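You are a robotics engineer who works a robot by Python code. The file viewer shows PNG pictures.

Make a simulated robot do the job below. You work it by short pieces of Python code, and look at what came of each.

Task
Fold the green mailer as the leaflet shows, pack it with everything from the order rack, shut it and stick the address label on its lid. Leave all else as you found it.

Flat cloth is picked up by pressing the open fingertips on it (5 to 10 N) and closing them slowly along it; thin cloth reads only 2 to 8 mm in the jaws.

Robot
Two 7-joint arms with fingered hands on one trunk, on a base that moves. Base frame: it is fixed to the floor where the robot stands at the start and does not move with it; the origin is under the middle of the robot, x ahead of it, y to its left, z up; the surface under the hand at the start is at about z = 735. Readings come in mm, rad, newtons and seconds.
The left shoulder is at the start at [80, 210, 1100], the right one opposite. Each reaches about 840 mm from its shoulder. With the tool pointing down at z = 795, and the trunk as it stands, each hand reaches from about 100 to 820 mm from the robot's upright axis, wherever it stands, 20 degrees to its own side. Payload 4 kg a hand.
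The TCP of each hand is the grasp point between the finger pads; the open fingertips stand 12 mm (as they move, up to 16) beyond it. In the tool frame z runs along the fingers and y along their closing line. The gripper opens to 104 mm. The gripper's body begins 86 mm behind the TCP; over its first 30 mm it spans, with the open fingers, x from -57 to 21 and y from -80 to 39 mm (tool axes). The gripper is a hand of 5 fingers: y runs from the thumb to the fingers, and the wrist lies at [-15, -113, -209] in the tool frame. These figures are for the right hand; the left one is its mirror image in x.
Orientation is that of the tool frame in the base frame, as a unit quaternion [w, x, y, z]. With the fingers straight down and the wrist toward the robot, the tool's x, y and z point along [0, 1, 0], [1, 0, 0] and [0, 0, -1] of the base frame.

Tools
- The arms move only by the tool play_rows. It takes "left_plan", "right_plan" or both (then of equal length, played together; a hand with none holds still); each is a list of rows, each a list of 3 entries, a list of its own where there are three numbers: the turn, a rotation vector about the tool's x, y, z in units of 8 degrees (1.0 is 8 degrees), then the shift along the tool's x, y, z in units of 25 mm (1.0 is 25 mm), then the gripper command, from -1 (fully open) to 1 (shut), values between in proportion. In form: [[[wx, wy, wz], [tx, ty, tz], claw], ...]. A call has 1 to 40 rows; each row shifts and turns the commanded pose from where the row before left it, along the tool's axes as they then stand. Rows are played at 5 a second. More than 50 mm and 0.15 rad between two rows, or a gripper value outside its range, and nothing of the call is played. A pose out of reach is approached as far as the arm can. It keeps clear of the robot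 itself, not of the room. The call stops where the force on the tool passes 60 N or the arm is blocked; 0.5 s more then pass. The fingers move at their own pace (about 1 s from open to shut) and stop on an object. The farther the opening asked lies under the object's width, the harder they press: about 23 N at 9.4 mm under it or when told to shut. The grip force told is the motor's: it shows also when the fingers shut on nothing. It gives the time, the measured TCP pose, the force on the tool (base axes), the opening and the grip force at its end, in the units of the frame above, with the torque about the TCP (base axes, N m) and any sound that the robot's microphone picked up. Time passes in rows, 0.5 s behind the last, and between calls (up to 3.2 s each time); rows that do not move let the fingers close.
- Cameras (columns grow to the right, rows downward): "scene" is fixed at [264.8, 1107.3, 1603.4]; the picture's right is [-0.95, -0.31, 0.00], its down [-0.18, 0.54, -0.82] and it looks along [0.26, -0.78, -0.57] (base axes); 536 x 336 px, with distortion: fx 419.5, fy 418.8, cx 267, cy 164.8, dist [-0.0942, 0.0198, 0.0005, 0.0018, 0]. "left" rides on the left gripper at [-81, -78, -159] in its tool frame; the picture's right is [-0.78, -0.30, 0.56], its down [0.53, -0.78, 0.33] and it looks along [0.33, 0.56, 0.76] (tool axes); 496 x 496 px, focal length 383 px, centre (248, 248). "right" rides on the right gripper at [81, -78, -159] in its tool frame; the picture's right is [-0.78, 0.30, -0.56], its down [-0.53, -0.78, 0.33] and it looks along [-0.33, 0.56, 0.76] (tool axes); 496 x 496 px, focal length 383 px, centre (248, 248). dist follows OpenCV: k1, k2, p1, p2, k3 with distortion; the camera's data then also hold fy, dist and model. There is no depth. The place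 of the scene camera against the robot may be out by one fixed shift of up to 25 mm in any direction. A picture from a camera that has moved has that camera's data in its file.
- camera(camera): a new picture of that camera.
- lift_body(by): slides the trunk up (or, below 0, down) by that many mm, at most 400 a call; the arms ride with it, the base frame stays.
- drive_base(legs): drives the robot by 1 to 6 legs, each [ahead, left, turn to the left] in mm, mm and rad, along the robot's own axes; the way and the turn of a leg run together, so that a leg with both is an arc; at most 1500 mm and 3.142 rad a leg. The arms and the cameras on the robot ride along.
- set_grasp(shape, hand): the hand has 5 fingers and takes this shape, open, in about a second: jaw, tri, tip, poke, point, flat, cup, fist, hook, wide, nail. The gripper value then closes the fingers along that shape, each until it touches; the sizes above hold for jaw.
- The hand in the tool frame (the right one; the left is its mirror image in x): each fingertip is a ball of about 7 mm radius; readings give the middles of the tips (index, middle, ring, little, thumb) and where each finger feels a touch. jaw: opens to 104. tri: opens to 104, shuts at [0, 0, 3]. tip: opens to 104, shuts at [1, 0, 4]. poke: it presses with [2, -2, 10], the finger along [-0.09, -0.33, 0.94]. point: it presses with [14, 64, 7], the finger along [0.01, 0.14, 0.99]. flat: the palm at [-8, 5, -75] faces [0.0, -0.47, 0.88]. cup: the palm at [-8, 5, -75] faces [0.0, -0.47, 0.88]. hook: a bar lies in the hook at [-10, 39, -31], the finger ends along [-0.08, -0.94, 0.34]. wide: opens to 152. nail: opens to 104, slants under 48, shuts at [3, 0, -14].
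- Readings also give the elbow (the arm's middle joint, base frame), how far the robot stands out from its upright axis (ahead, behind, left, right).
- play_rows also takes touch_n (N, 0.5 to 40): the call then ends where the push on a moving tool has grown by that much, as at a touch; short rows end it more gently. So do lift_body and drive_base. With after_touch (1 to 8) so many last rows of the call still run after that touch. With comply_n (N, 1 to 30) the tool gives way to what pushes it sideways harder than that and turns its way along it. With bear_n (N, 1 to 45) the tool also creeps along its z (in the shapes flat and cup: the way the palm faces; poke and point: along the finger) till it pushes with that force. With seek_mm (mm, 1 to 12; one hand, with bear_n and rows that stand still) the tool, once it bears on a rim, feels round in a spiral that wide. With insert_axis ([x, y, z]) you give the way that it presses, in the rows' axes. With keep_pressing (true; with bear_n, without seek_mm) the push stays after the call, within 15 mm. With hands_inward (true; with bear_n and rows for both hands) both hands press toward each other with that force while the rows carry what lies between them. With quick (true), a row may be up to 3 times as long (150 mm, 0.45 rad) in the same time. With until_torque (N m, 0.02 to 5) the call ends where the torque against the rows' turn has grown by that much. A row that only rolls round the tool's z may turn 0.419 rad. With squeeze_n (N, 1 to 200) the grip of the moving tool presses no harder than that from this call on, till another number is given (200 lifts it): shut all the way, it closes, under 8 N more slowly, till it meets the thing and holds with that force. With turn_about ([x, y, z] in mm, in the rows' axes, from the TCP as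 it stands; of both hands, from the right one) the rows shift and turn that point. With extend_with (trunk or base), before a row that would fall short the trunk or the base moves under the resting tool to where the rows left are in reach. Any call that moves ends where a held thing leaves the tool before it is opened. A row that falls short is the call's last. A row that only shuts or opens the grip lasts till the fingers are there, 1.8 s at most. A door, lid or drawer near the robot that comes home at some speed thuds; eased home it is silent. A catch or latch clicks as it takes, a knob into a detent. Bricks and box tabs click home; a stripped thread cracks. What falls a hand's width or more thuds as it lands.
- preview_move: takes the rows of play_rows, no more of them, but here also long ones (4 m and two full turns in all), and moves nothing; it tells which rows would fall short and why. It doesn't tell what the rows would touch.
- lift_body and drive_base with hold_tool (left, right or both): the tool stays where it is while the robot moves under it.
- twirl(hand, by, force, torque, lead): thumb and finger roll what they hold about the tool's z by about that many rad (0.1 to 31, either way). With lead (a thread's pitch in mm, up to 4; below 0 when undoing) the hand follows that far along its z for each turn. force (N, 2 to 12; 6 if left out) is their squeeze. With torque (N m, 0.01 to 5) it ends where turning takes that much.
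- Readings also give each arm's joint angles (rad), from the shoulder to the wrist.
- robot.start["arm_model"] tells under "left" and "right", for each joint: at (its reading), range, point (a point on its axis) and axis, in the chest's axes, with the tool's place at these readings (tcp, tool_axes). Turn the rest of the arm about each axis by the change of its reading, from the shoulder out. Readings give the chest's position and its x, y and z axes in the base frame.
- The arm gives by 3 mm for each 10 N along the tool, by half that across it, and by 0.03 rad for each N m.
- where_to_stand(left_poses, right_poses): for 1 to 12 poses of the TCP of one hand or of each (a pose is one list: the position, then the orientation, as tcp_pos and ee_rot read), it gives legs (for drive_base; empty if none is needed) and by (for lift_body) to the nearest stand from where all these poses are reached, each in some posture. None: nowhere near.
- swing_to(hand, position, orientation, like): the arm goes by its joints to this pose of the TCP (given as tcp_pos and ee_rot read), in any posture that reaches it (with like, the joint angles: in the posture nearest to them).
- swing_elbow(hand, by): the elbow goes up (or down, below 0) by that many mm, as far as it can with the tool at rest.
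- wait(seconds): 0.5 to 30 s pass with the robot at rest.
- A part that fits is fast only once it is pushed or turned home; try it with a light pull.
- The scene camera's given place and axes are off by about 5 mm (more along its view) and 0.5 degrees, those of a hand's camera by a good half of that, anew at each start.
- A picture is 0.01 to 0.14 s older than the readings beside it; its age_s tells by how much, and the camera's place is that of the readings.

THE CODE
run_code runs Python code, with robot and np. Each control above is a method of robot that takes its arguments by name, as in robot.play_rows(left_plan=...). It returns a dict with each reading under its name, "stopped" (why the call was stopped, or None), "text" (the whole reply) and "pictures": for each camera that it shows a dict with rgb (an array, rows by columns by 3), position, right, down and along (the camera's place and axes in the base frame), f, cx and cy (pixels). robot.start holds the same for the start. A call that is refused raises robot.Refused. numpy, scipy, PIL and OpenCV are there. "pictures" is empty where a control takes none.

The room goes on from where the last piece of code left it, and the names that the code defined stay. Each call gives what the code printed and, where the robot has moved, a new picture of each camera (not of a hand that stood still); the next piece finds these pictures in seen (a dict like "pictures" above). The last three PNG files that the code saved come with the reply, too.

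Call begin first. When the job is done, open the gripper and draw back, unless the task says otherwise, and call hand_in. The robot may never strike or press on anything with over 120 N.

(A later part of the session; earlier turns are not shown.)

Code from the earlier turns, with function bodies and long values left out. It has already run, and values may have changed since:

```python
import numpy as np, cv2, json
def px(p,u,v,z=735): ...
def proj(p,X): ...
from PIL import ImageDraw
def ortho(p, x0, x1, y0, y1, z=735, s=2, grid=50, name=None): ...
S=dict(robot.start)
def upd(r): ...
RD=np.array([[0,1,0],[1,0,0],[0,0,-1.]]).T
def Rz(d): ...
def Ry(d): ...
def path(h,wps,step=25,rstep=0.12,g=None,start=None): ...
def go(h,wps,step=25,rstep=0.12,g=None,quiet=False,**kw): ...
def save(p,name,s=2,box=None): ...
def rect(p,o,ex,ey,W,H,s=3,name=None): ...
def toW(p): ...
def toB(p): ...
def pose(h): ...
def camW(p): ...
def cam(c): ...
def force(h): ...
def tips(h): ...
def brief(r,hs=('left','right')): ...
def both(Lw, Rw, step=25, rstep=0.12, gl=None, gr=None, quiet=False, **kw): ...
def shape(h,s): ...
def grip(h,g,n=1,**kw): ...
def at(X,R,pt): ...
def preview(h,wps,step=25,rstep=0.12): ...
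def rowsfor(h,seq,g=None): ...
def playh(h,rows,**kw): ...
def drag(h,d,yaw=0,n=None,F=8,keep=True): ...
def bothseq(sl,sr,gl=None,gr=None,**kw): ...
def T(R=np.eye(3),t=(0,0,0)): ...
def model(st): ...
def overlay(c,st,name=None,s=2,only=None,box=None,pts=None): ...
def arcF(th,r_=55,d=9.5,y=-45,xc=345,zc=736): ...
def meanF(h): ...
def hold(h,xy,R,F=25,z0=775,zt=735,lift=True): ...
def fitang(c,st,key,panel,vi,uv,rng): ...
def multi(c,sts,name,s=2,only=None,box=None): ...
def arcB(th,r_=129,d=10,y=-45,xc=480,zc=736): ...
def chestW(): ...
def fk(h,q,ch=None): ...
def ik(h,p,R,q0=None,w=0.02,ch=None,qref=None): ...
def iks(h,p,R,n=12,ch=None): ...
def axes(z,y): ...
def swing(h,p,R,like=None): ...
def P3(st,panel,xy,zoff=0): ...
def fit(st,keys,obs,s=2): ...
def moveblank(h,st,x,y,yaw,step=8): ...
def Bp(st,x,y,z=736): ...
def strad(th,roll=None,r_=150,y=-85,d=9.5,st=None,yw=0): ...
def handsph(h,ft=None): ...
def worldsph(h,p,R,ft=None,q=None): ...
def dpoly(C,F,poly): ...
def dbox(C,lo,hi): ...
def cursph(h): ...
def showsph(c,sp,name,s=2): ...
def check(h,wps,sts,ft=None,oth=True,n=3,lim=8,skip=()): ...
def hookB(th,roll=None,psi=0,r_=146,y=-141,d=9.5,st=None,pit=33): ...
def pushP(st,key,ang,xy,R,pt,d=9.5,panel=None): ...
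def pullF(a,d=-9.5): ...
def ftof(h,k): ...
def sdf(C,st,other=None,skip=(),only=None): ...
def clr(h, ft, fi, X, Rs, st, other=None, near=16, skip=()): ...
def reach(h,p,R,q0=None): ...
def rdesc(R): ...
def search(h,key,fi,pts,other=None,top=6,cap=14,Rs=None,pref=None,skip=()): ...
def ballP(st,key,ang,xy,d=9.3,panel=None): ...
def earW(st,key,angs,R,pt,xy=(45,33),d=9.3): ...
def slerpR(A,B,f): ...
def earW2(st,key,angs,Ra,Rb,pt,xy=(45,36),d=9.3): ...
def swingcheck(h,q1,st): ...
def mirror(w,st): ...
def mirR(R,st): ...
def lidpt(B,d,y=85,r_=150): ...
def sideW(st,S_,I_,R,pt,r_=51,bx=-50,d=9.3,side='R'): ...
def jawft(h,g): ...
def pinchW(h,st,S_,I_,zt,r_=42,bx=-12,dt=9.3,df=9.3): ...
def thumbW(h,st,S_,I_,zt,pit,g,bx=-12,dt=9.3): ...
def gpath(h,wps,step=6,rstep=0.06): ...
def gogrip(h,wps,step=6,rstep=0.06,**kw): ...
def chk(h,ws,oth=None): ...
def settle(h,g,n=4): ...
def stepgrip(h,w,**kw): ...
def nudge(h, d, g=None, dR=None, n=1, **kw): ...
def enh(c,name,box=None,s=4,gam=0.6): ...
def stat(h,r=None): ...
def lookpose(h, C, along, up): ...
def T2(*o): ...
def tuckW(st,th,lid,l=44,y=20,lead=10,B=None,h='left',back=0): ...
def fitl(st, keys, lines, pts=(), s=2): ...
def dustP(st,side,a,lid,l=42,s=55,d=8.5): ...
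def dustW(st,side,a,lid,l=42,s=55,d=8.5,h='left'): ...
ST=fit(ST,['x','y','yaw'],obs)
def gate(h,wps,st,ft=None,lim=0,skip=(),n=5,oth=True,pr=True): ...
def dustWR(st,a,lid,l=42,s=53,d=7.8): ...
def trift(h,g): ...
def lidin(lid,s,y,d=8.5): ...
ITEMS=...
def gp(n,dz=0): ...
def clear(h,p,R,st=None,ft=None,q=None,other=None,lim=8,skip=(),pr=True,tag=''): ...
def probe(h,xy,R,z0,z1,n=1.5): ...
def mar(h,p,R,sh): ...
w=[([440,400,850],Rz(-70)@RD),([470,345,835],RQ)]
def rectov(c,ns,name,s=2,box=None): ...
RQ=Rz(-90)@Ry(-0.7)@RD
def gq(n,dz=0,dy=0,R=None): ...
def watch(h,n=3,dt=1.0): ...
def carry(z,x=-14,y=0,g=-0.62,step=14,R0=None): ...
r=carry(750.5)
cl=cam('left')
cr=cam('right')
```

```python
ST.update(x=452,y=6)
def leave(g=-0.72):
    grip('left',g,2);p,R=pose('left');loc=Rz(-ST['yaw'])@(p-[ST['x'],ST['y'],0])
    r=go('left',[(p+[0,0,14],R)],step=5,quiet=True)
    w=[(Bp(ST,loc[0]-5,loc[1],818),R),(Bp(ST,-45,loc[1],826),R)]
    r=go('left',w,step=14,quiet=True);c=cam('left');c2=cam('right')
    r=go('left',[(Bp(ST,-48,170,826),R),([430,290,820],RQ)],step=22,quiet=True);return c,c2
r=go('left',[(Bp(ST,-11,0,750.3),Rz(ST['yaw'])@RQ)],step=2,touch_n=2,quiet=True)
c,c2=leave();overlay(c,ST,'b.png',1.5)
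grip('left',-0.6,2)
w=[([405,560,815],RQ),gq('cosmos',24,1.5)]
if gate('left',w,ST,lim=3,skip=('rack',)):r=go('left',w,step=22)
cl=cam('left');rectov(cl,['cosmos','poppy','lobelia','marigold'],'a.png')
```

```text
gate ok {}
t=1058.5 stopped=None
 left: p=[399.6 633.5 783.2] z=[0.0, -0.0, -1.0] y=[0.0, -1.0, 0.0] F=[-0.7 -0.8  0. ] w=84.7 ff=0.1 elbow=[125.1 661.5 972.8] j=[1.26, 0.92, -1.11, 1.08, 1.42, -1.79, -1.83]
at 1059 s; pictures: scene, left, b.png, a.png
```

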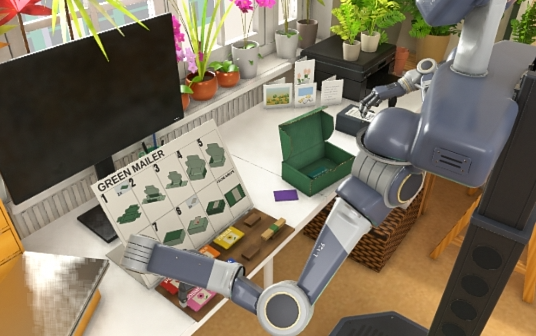

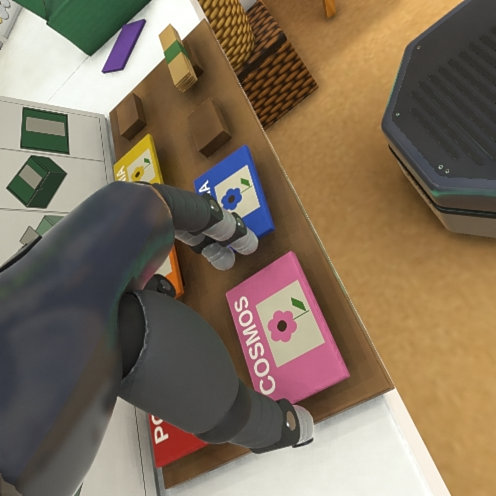

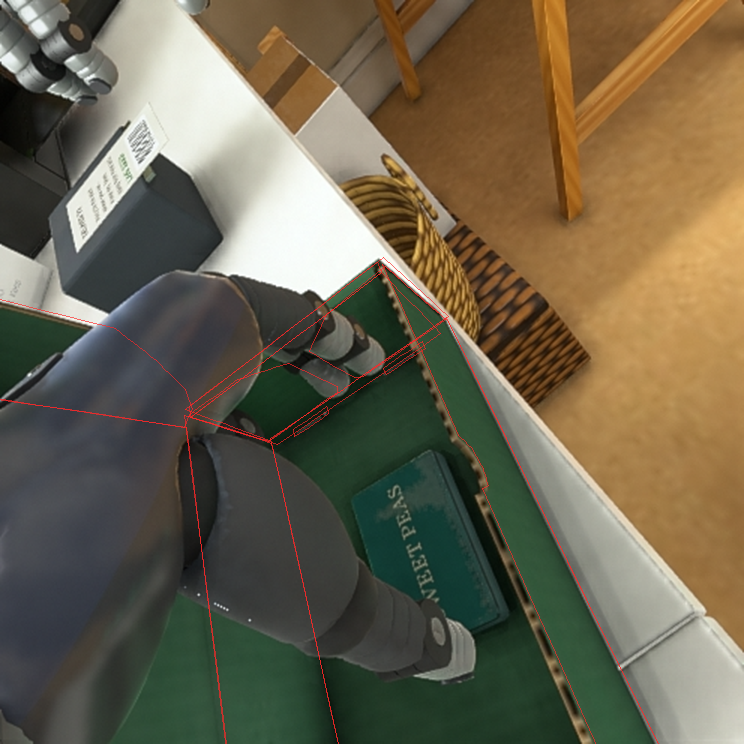

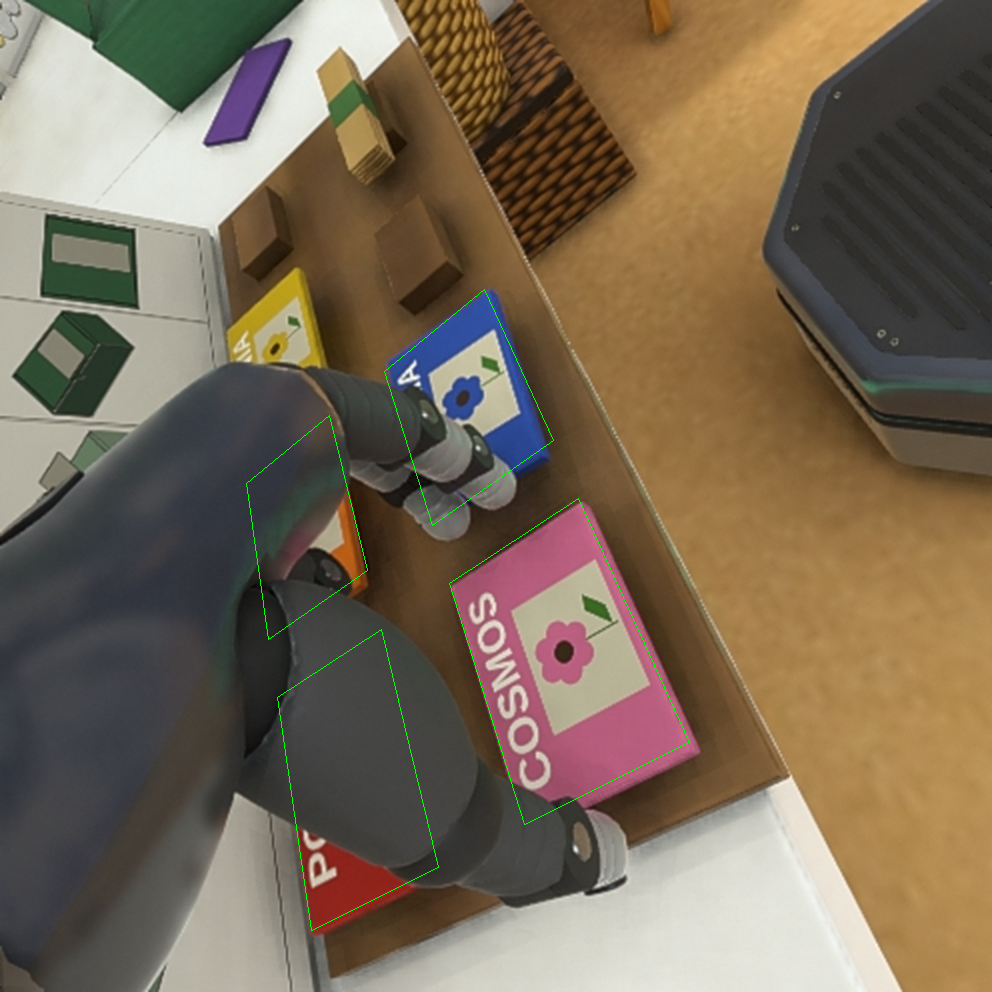

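```python
def pick(n,dz=-2.0,dy=1.0,sq=5,g=-0.15,nw=4,R=None):
    r=go('left',[gq(n,12,dy,R)],step=6,touch_n=2.5,quiet=True)
    if not r['stopped']:r=go('left',[gq(n,dz,dy,R)],step=3,touch_n=2.5,quiet=True)
    stat('left',r)
    if r['stopped']:return False
    r=grip('left',g,3,squeeze_n=sq);stat('left',r);print(S['left_touch'],np.round(tips('left')[[0,1,4],2],1))
    r=nudge('left',[0,0,5],n=2);r=watch('left',nw);t=r.get('left_touch')
    return bool(t) and t[4] is not None and (t[0] is not None or t[1] is not None)
ok=pick('cosmos',nw=6);print(ok)
cl=cam('left');save(cl,'a.png',4,box=(150,200,400,450))
```

```text
left p [399.2 635.1 757.7] w 84.7 ff 0.1 F [ 1.1  0.1 -0.3] []
left p [399.2 635.1 757.9] w 62.5 ff 5.2 F [-0.5  0.8  0.3] []
[[-8.9, 38.6, -10.2], [9.2, 40.1, -11.3], None, None, [-0.2, -35.8, -0.3]] [754.5 754.1 754.1]
left p [400.  634.3 762.5] w 62.0 ff 4.9 F [-0.2 -0.2 -0.1] []
  w 62.0 ff 5.1 [[-9.1, 39.1, -11.0], [9.2, 39.9, -11.9], None, None, [0.5, -36.0, -1.2]] None
  w 62.0 ff 4.7 [[-8.2, 39.0, -10.5], [9.1, 40.1, -11.7], None, None, [0.0, -36.2, -0.8]] None
  w 62.0 ff 4.8 [[-8.8, 38.6, -11.4], [8.8, 40.2, -11.5], None, None, [0.8, -35.5, -0.5]] None
  w 62.0 ff 5.1 [[-9.0, 39.9, -10.9], [9.9, 40.1, -12.0], None, None, [0.2, -35.9, -1.1]] None
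  w 62.0 ff 5.4 [[-9.2, 38.4, -10.7], [9.0, 40.2, -11.8], None, None, [0.1, -36.5, -0.8]] None
  w 61.2 ff 3.4 [[-9.9, 39.5, -11.1], [8.9, 40.0, -13.6], None, None, [0.3, -35.3, -1.5]] None
True
at 1069 s; pictures: scene, left, a.png
```

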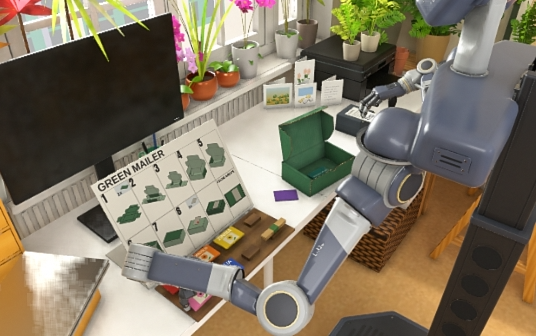

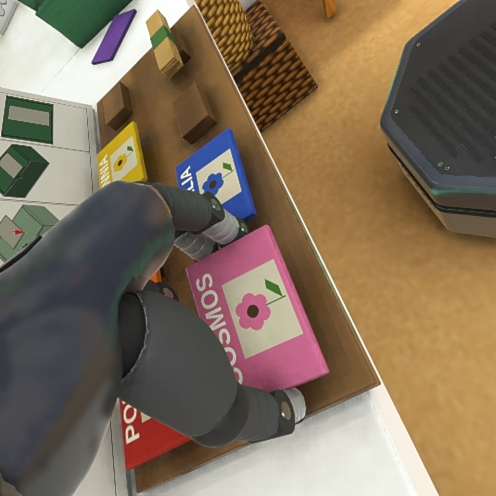

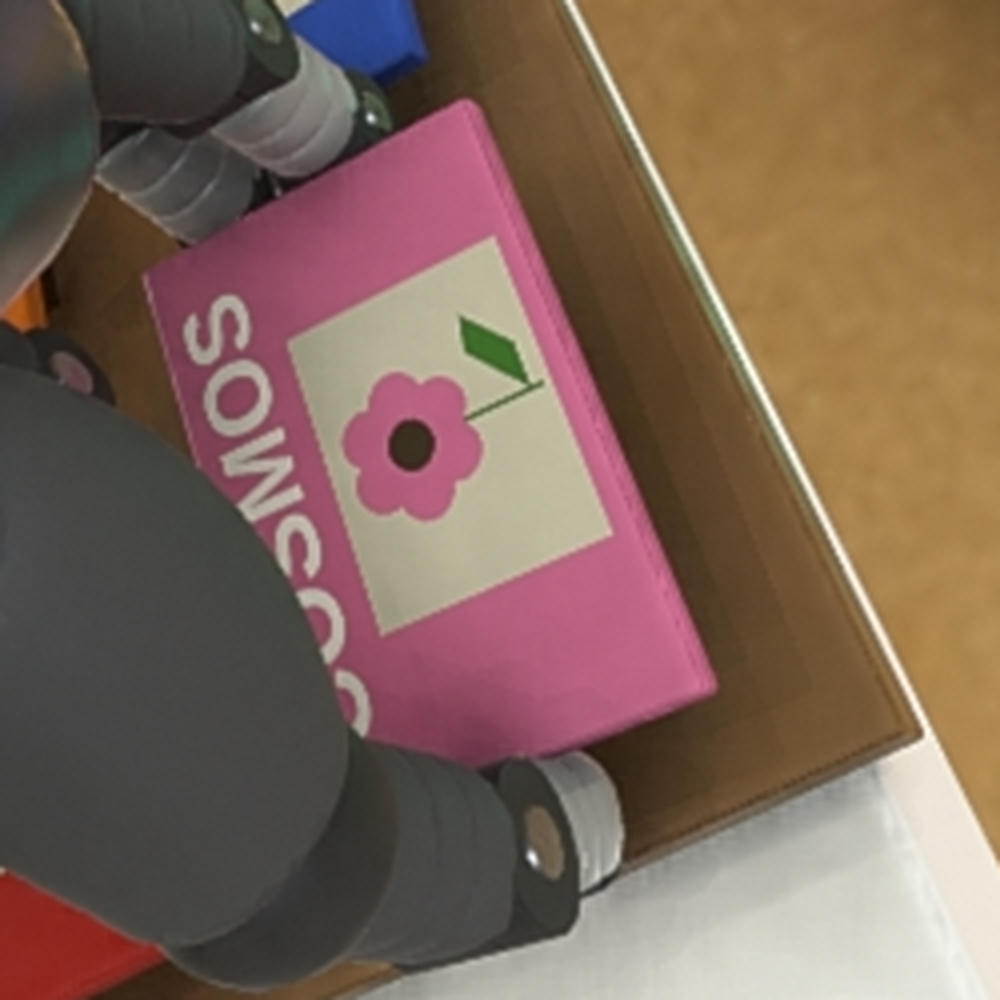

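```python
r=carry(763.5,x=-11,y=-2,g=-0.2,step=12)
cl=cam('left');save(cl,'a.png',4,box=(150,200,400,450))
```

```text
gate ok {'6:tuck/wrist': 9}
left p [439.1   8.3 764.3] w 61.6 ff 4.3 F [ 0.3 -0.6  0.1] []
[[-9.0, 39.1, -11.1], [8.1, 40.1, -14.1], None, None, [-1.7, -36.3, -1.1]]
at 1087 s; pictures: scene, left, a.png
```

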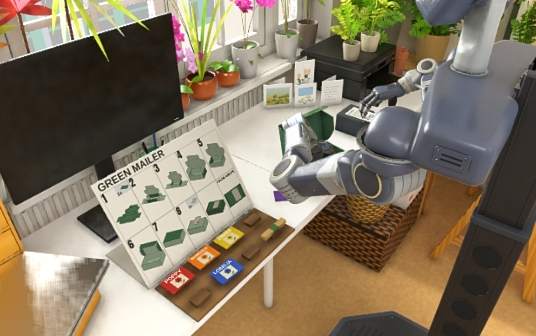

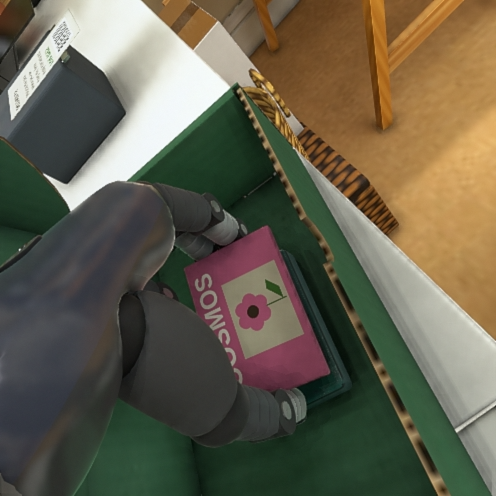

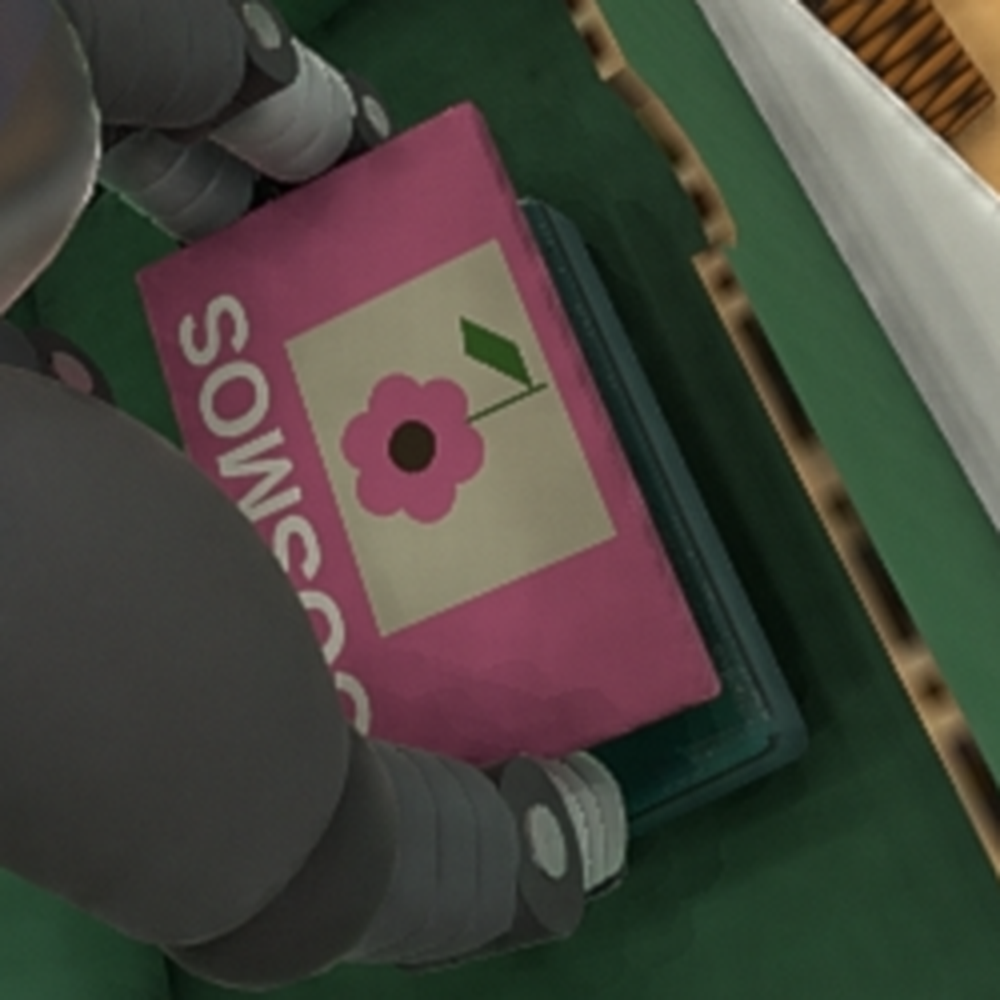

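```python
def release():
    for g in(-0.27,-0.39,-0.51,-0.63):grip('left',g,1)
    return leave()
c,c2=release();save(c,'b.png',3,box=(150,180,420,450))
grip('left',-0.6,2)
w=[([450,560,815],RQ),gq('poppy',24,1.5)]
if gate('left',w,ST,lim=3,skip=('rack',)):r=go('left',w,step=22)
cl=cam('left');rectov(cl,['poppy','lobelia','marigold'],'a.png')
```

```text
gate ok {}
t=1101.3 stopped=None
 left: p=[478.1 636.2 782.8] z=[-0.0, -0.01, -1.0] y=[0.0, -1.0, 0.01] F=[0.5 0.1 0.2] w=85.0 ff=0.1 elbow=[ 207.4  654.5 1004.8] j=[0.94, 1.07, -1.03, 0.67, 1.47, -1.72, -1.93]
at 1101 s; pictures: scene, left, b.png, a.png
```

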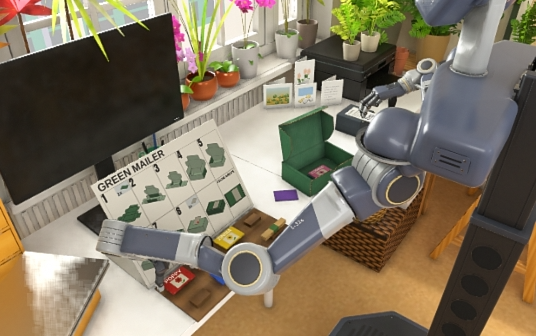

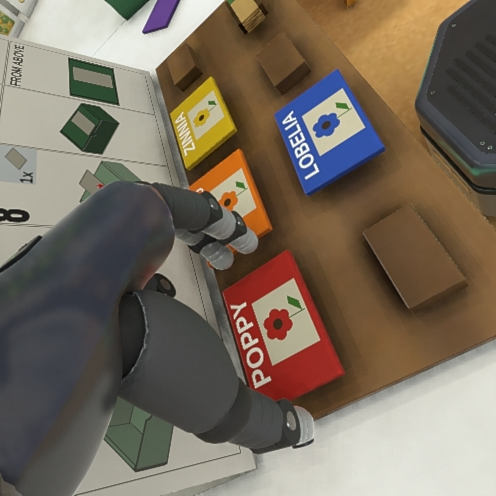

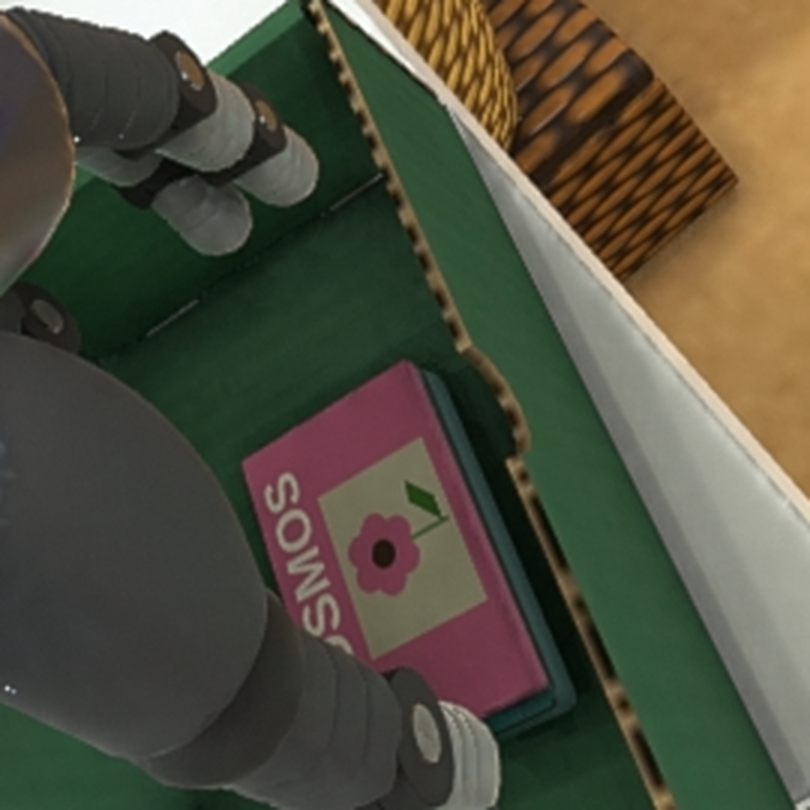

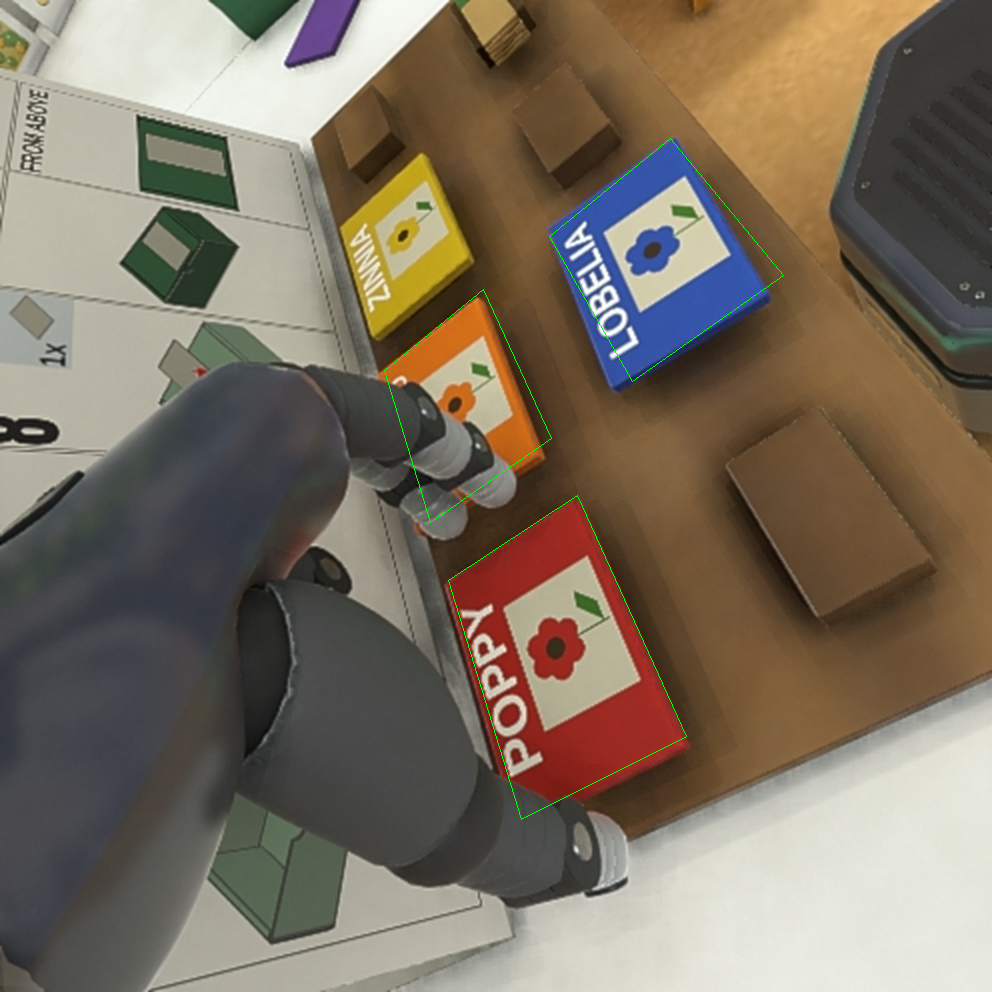

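```python
x,y,z,w_=ITEMS['poppy'];ITEMS['poppy']=(x+0.5,y,z,w_)
ok=pick('poppy',nw=3);print(ok)
cl=cam('left');save(cl,'a.png',3,box=(150,180,420,450))
t=S['left_touch']
if ok and t[4][2]<2.5:
    r=carry(768.3,x=-11,y=-1,g=-0.2,step=12)
    if r is not None:
        c,c2=release();save(c,'b.png',3,box=(150,180,420,450))
```

```text
left p [481.8 633.8 758.2] w 85.0 ff 0.1 F [ 0.3 -0.8 -0.3] []
left p [481.8 633.8 758.2] w 71.3 ff 5.0 F [ 0.5  1.5 -0.5] []
[[-9.0, 38.9, -9.0], None, None, None, [0.2, -35.5, -1.0]] [755.3 754.7 755.2]
left p [482.1 633.8 763.5] w 64.1 ff 5.0 F [-0.1  0.2  0.1] []
  w 64.1 ff 4.6 [[-9.3, 38.6, -9.9], None, None, None, [-0.2, -36.3, -0.2]] None
  w 64.1 ff 4.9 [[-9.4, 39.1, -10.2], None, None, None, [-0.1, -35.9, -0.2]] None
  w 64.1 ff 4.7 [[-9.1, 38.6, -9.6], None, None, None, [0.5, -36.1, -0.4]] None
True
gate ok {}
left p [441.6   8.6 769.4] w 64.0 ff 4.8 F [0.3 0.6 1.5] []
[[-9.0, 38.7, -11.1], [10.7, 33.6, 10.4], None, None, [-0.4, -35.7, 0.7]]
at 1138 s; pictures: scene, left, a.png, b.png
```

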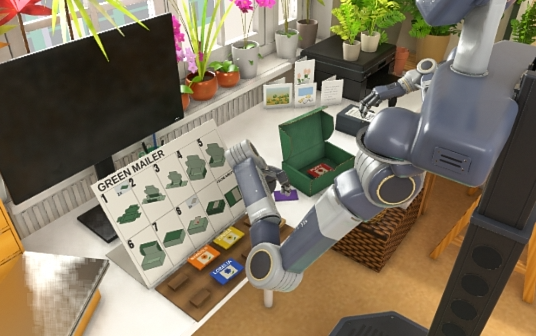

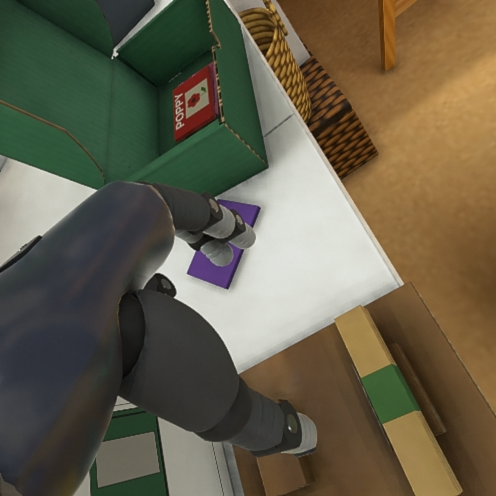

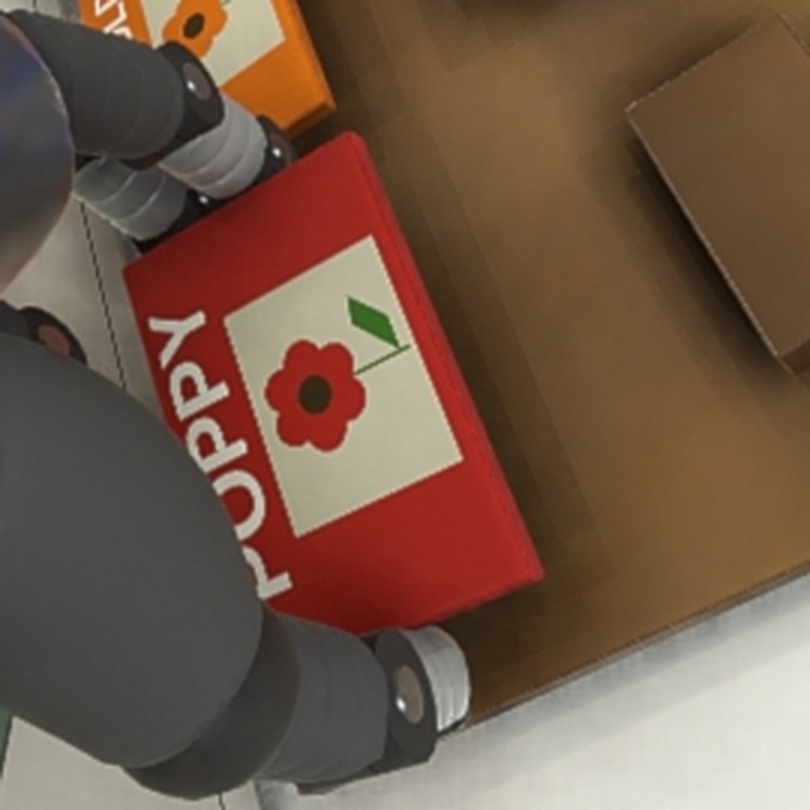

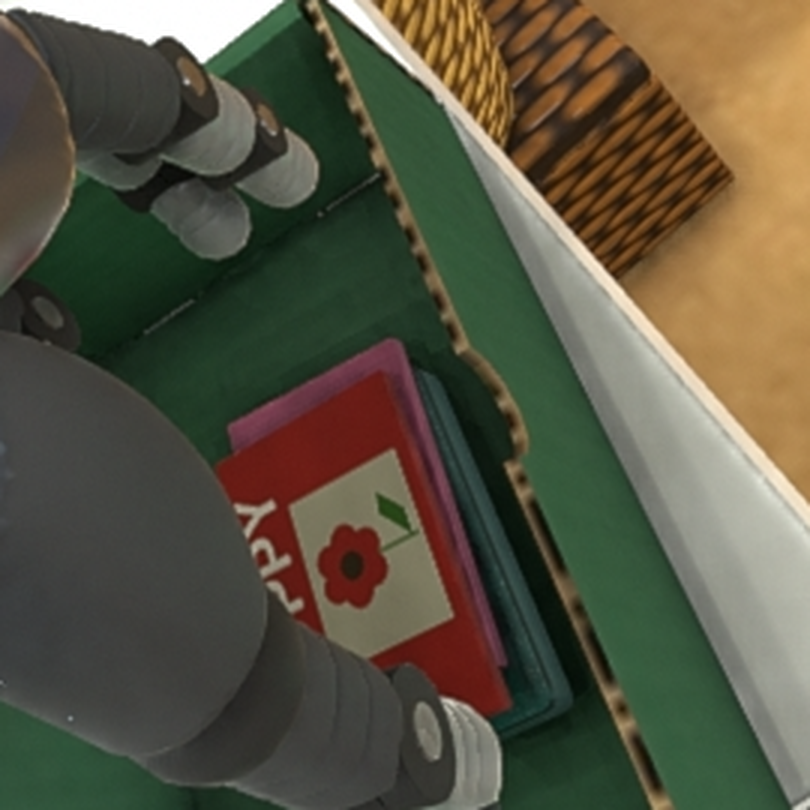

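```python
grip('left',-0.6,2)
x,y,z,w_=ITEMS['lobelia'];ITEMS['lobelia']=(x+2.5,y+0.5,z,w_)
w=[([410,480,815],RQ),gq('lobelia',24,1.5)]
if gate('left',w,ST,lim=3,skip=('rack',)):r=go('left',w,step=22,quiet=True)
cl=cam('left');rectov(cl,['lobelia','marigold'],'a.png',s=3,box=(150,180,420,450))
```

```text
gate ok {}
at 1142 s; pictures: scene, left, a.png
```

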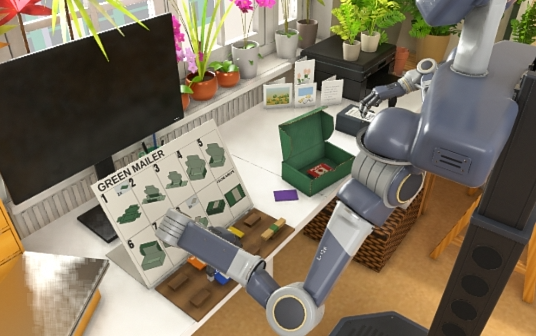

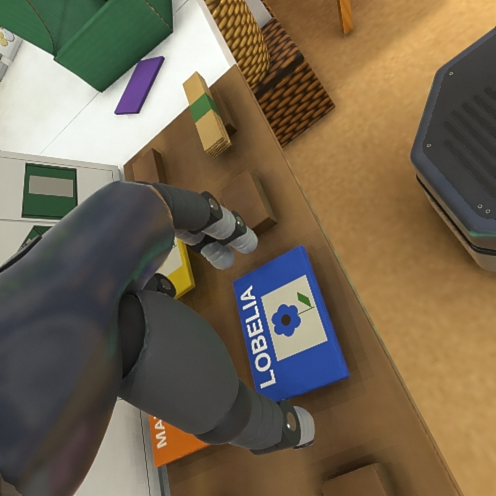

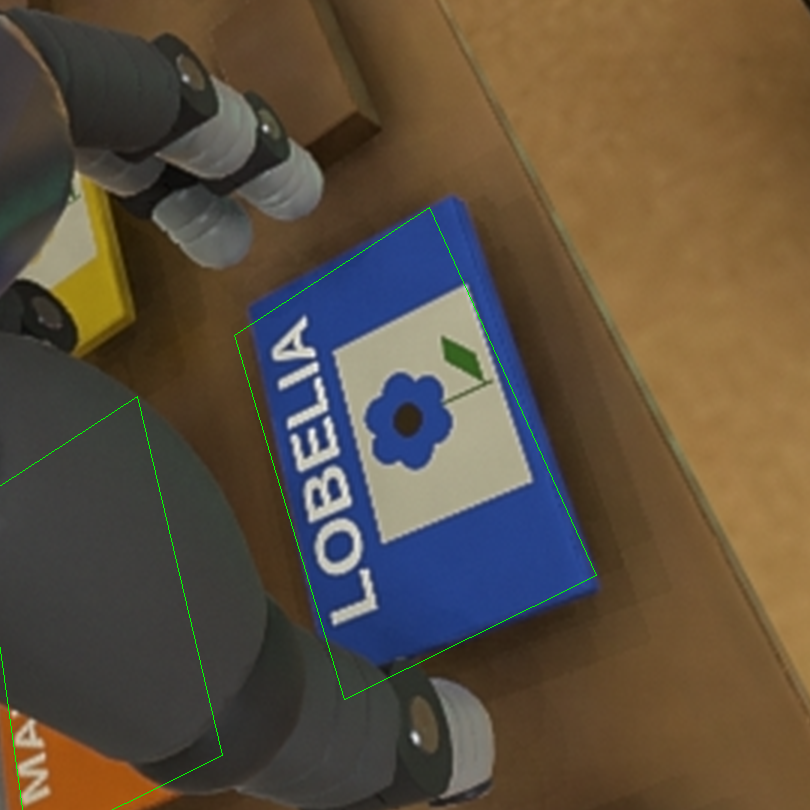

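```python
def pkpose(c,uvs,z=758.7):
    P_=np.array([px(c,u-.5,v-.5,z) for u,v in uvs]);a,b,c_=P_;ce=(a+c_)/2;d=c_-b;e=a-b
    yaw=(np.degrees(np.arctan2(d[1],d[0]))-90+np.degrees(np.arctan2(e[1],e[0])))/2;print(np.round(ce,1),np.linalg.norm(d),np.linalg.norm(e),yaw);return ce,yaw
ce,yw=pkpose(cl,[(150+250/3,180+303/3),(150+450/3,180+198/3),(150+595/3,180+577/3)])
ITEMS['lobelia']=(ce[0]+1.0,ce[1]-1.8,756.2,50);RL=Rz(yw)@RQ
r=go('left',[gq('lobelia',24,1.0,RL)],step=6,quiet=True)
ok=pick('lobelia',nw=3,R=RL);print(ok)
cl=cam('left');save(cl,'a.png',3,box=(150,180,420,450))
t=S['left_touch']
if ok and t[4][2]<2.5:
    r=carry(775,x=-12,y=-2,g=-0.2,step=12)
    if r is not None:
        c,c2=release();save(c,'b.png',3,box=(150,180,420,450))
```

```text
[400.2 532.6 758.7] 74.20374177147251 48.831091657280425 -4.961712907047351
left p [400.9 532.4 756.8] w 85.0 ff 0.0 F [ 0.1 -0.6  0.6] []
left p [401.2 532.5 757.1] w 65.8 ff 5.0 F [-0.1 -0.1  0.1] []
[[-9.2, 39.8, -10.6], None, None, None, [-0.3, -34.7, 0.0]] [752.8 753.6 753.6]
left p [402.6 532.6 762.2] w 65.5 ff 5.2 F [-0.3  1.2 -0.7] []
  w 65.5 ff 4.7 [[-9.2, 39.9, -11.0], None, None, None, [0.0, -34.8, -0.1]] None
  w 65.5 ff 5.1 [[-9.4, 39.9, -10.8], None, None, None, [0.2, -34.9, 0.3]] None
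  w 65.5 ff 4.9 [[-9.2, 39.7, -11.1], None, None, None, [-0.5, -34.8, 0.1]] None
True
gate ok {}
left p [440.3   5.  775.8] w 63.6 ff 5.2 F [-0.9  0.1 -0.5] []
[[-8.7, 39.0, -11.1], None, None, None, [0.2, -34.3, 0.0]]
at 1175 s; pictures: scene, left, a.png, b.png
```

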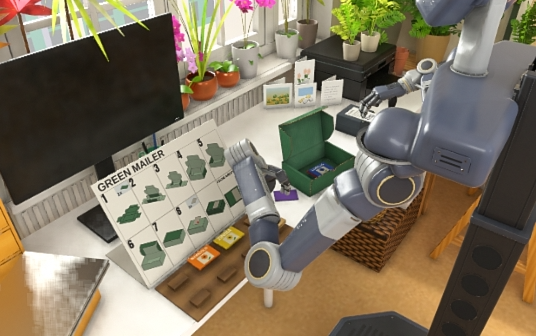

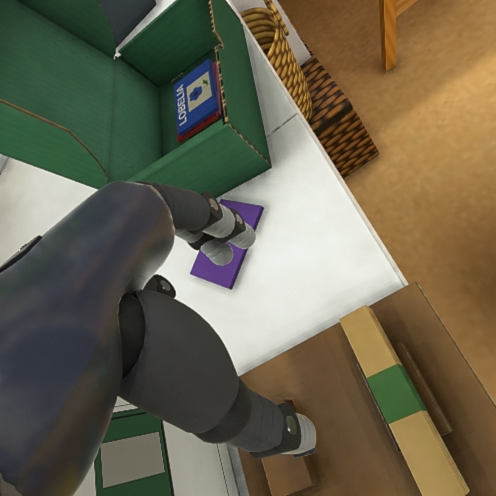

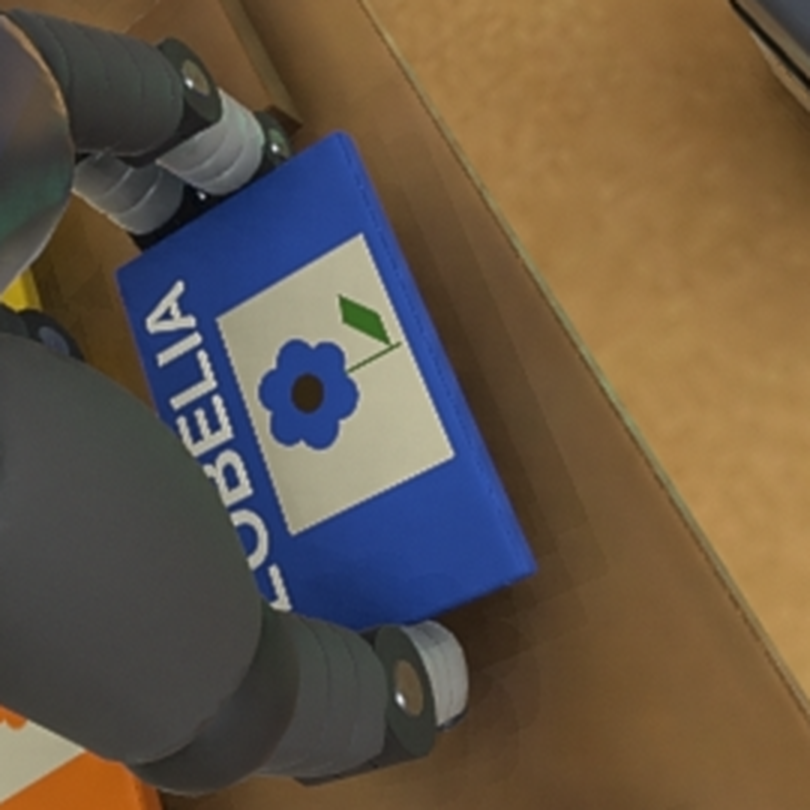

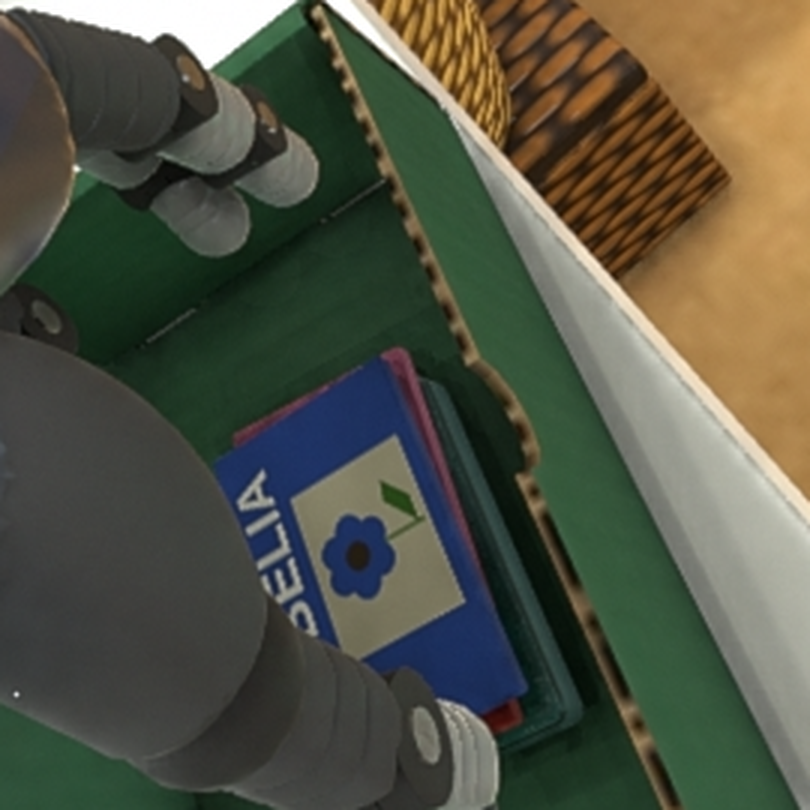

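```python
def pack(n,z,name):
    grip('left',-0.6,2);x,y,_,_=ITEMS[n]
    w=[([450,y-50,815],RQ),gq(n,24,1.5)]
    if not gate('left',w,ST,lim=3,skip=('rack',)):return False
    r=go('left',w,step=22,quiet=True);cl=cam('left');rectov(cl,[n],'c.png',s=3,box=(150,180,420,450))
    ok=pick(n,nw=3);print(ok);cl=cam('left');save(cl,'a.png',3,box=(150,180,420,450));t=S['left_touch']
    if not(ok and t[4][2]<2.5):return False
    r=carry(z,x=-13,y=-2,g=-0.2,step=12)
    if r is None:return False
    c,c2=release();save(c,name,3,box=(150,180,420,450));return True
x,y,z,w_=ITEMS['marigold'];ITEMS['marigold']=(x+0.3,y,z,w_)
print(pack('marigold',780,'b.png'))
```

```text
gate ok {}
left p [480.9 536.5 757.9] w 83.7 ff 0.1 F [ 0.2 -0.7 -0.7] []
left p [480.8 536.3 758. ] w 66.8 ff 4.5 F [-0.6 -1.1 -0.3] []
[[-8.7, 38.4, -9.2], None, None, None, [-0.9, -35.6, 0.5]] [754.8 754.6 753.8]
left p [482.  535.3 761.9] w 63.6 ff 4.9 F [0.4 0.3 0. ] []
  w 63.6 ff 5.3 [[-9.9, 38.9, -10.1], None, None, None, [0.1, -35.2, 0.4]] None
  w 63.6 ff 5.3 [[-10.5, 40.1, -10.4], None, None, None, [-0.1, -34.3, 0.2]] None
  w 63.2 ff 5.2 [[-8.9, 40.0, -9.4], None, None, None, [-0.8, -35.2, 0.3]] None
True
gate ok {}
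left p [440.7   8.2 780.1] w 63.1 ff 4.3 F [-0.1  0.2  0. ] []
[[-8.7, 39.9, -10.0], None, None, None, [0.2, -34.4, -0.2]]
True
at 1212 s; pictures: scene, c.png, a.png, b.png
```

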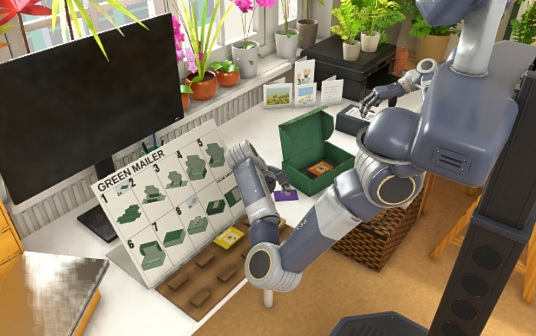

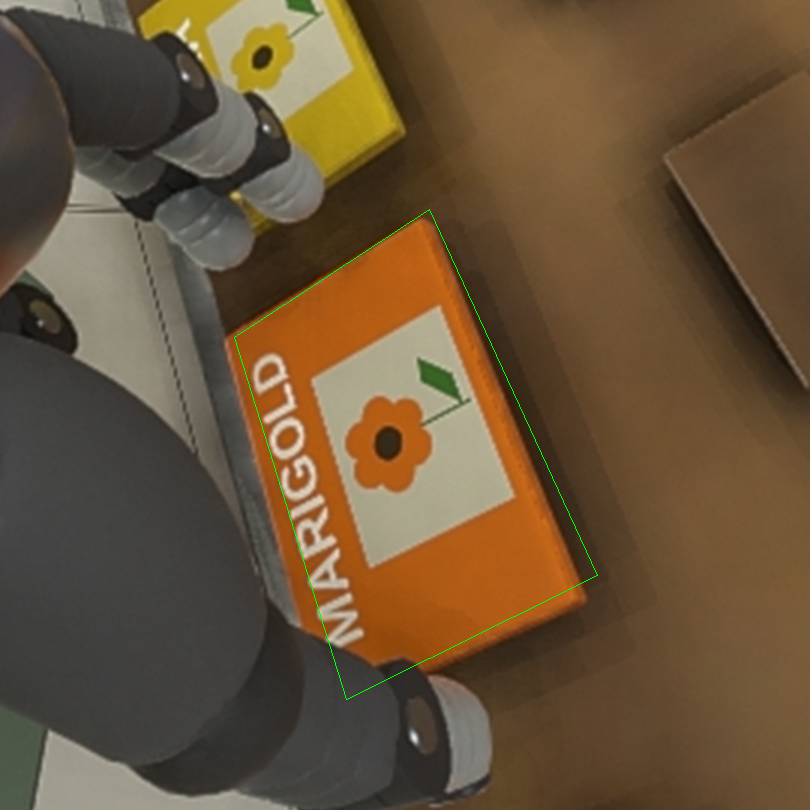

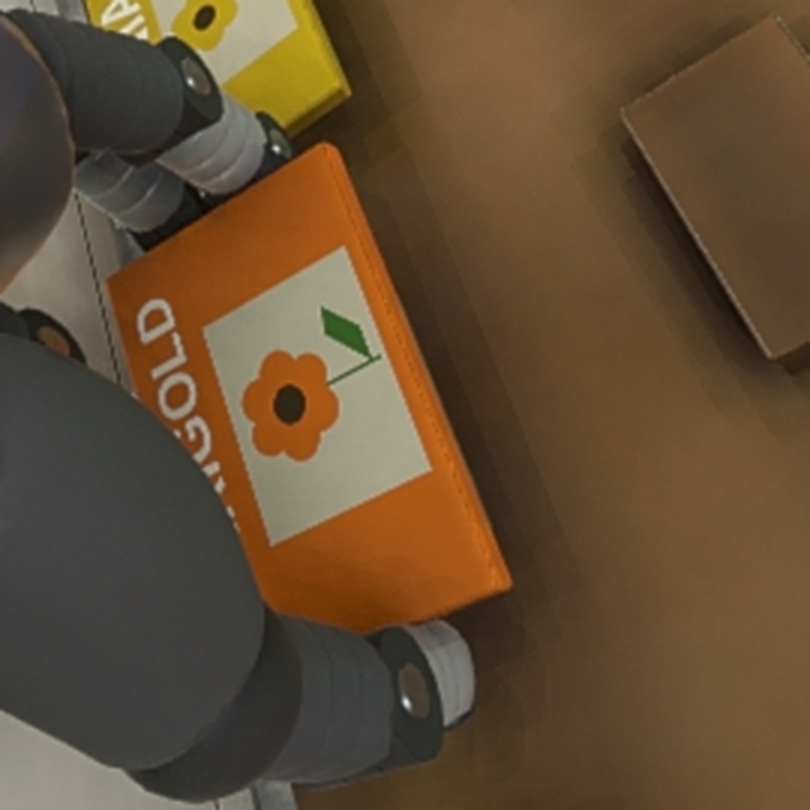

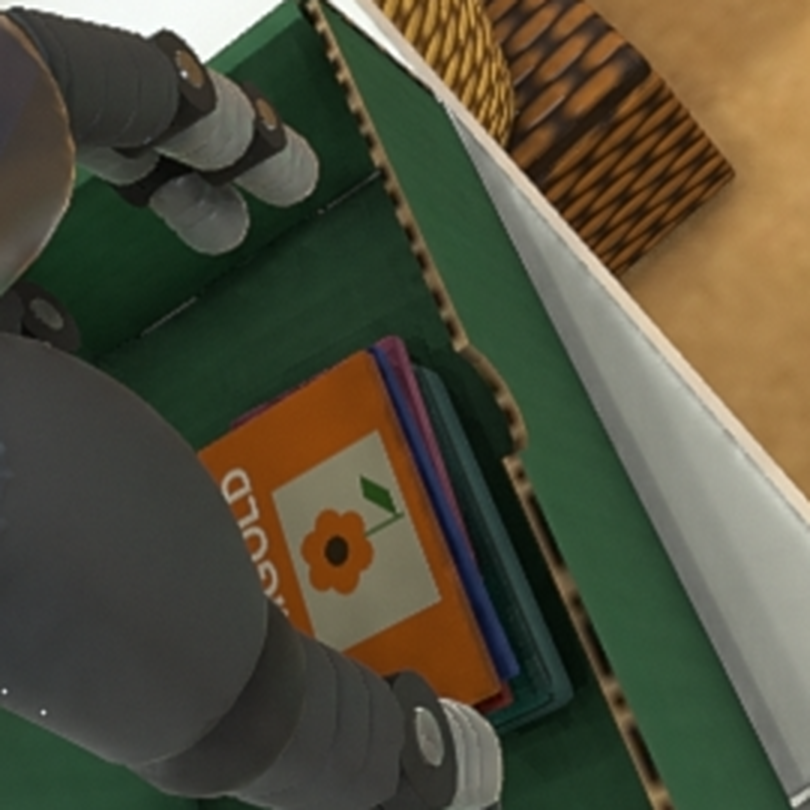

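```python
x,y,z,w_=ITEMS['zinnia'];ITEMS['zinnia']=(x+1.0,y+0.3,z,w_)
print(pack('zinnia',785,'b.png'))
cl=cam('left');ortho(cl,400,540,100,240,z=740,s=6,grid=20,name='c.png');
```

```text
gate ok {}
left p [481.8 438.6 757.7] w 85.7 ff 0.0 F [-0.1  1.  -0.4] []
left p [481.8 438.6 757.8] w 71.0 ff 4.8 F [0.3 0.3 0. ] []
[[-8.7, 39.9, -8.9], None, None, None, [-0.9, -35.3, -0.4]] [754.9 753.7 752.8]
left p [479.4 438.5 762.4] w 64.9 ff 4.8 F [-0.   0.6 -1.2] []
  w 64.7 ff 5.1 [[-9.7, 40.1, -9.4], [8.5, 41.4, -10.6], None, None, [-0.3, -35.3, -0.9]] None
  w 64.7 ff 4.9 [[-10.0, 40.3, -10.3], [9.0, 40.5, -11.3], None, None, [0.3, -35.4, -1.9]] None
  w 64.7 ff 5.0 [[-9.7, 40.1, -10.0], [8.6, 41.6, -11.9], None, None, [0.2, -35.5, -1.1]] None
True
gate ok {}
left p [440.2   7.5 784.1] w 63.2 ff 5.1 F [0.5 0.1 0.7] []
[[-10.4, 38.6, -10.1], [8.3, 39.9, -11.6], None, None, [0.2, -36.4, -1.4]]
True
at 1248 s; pictures: scene, a.png, b.png, c.png
```

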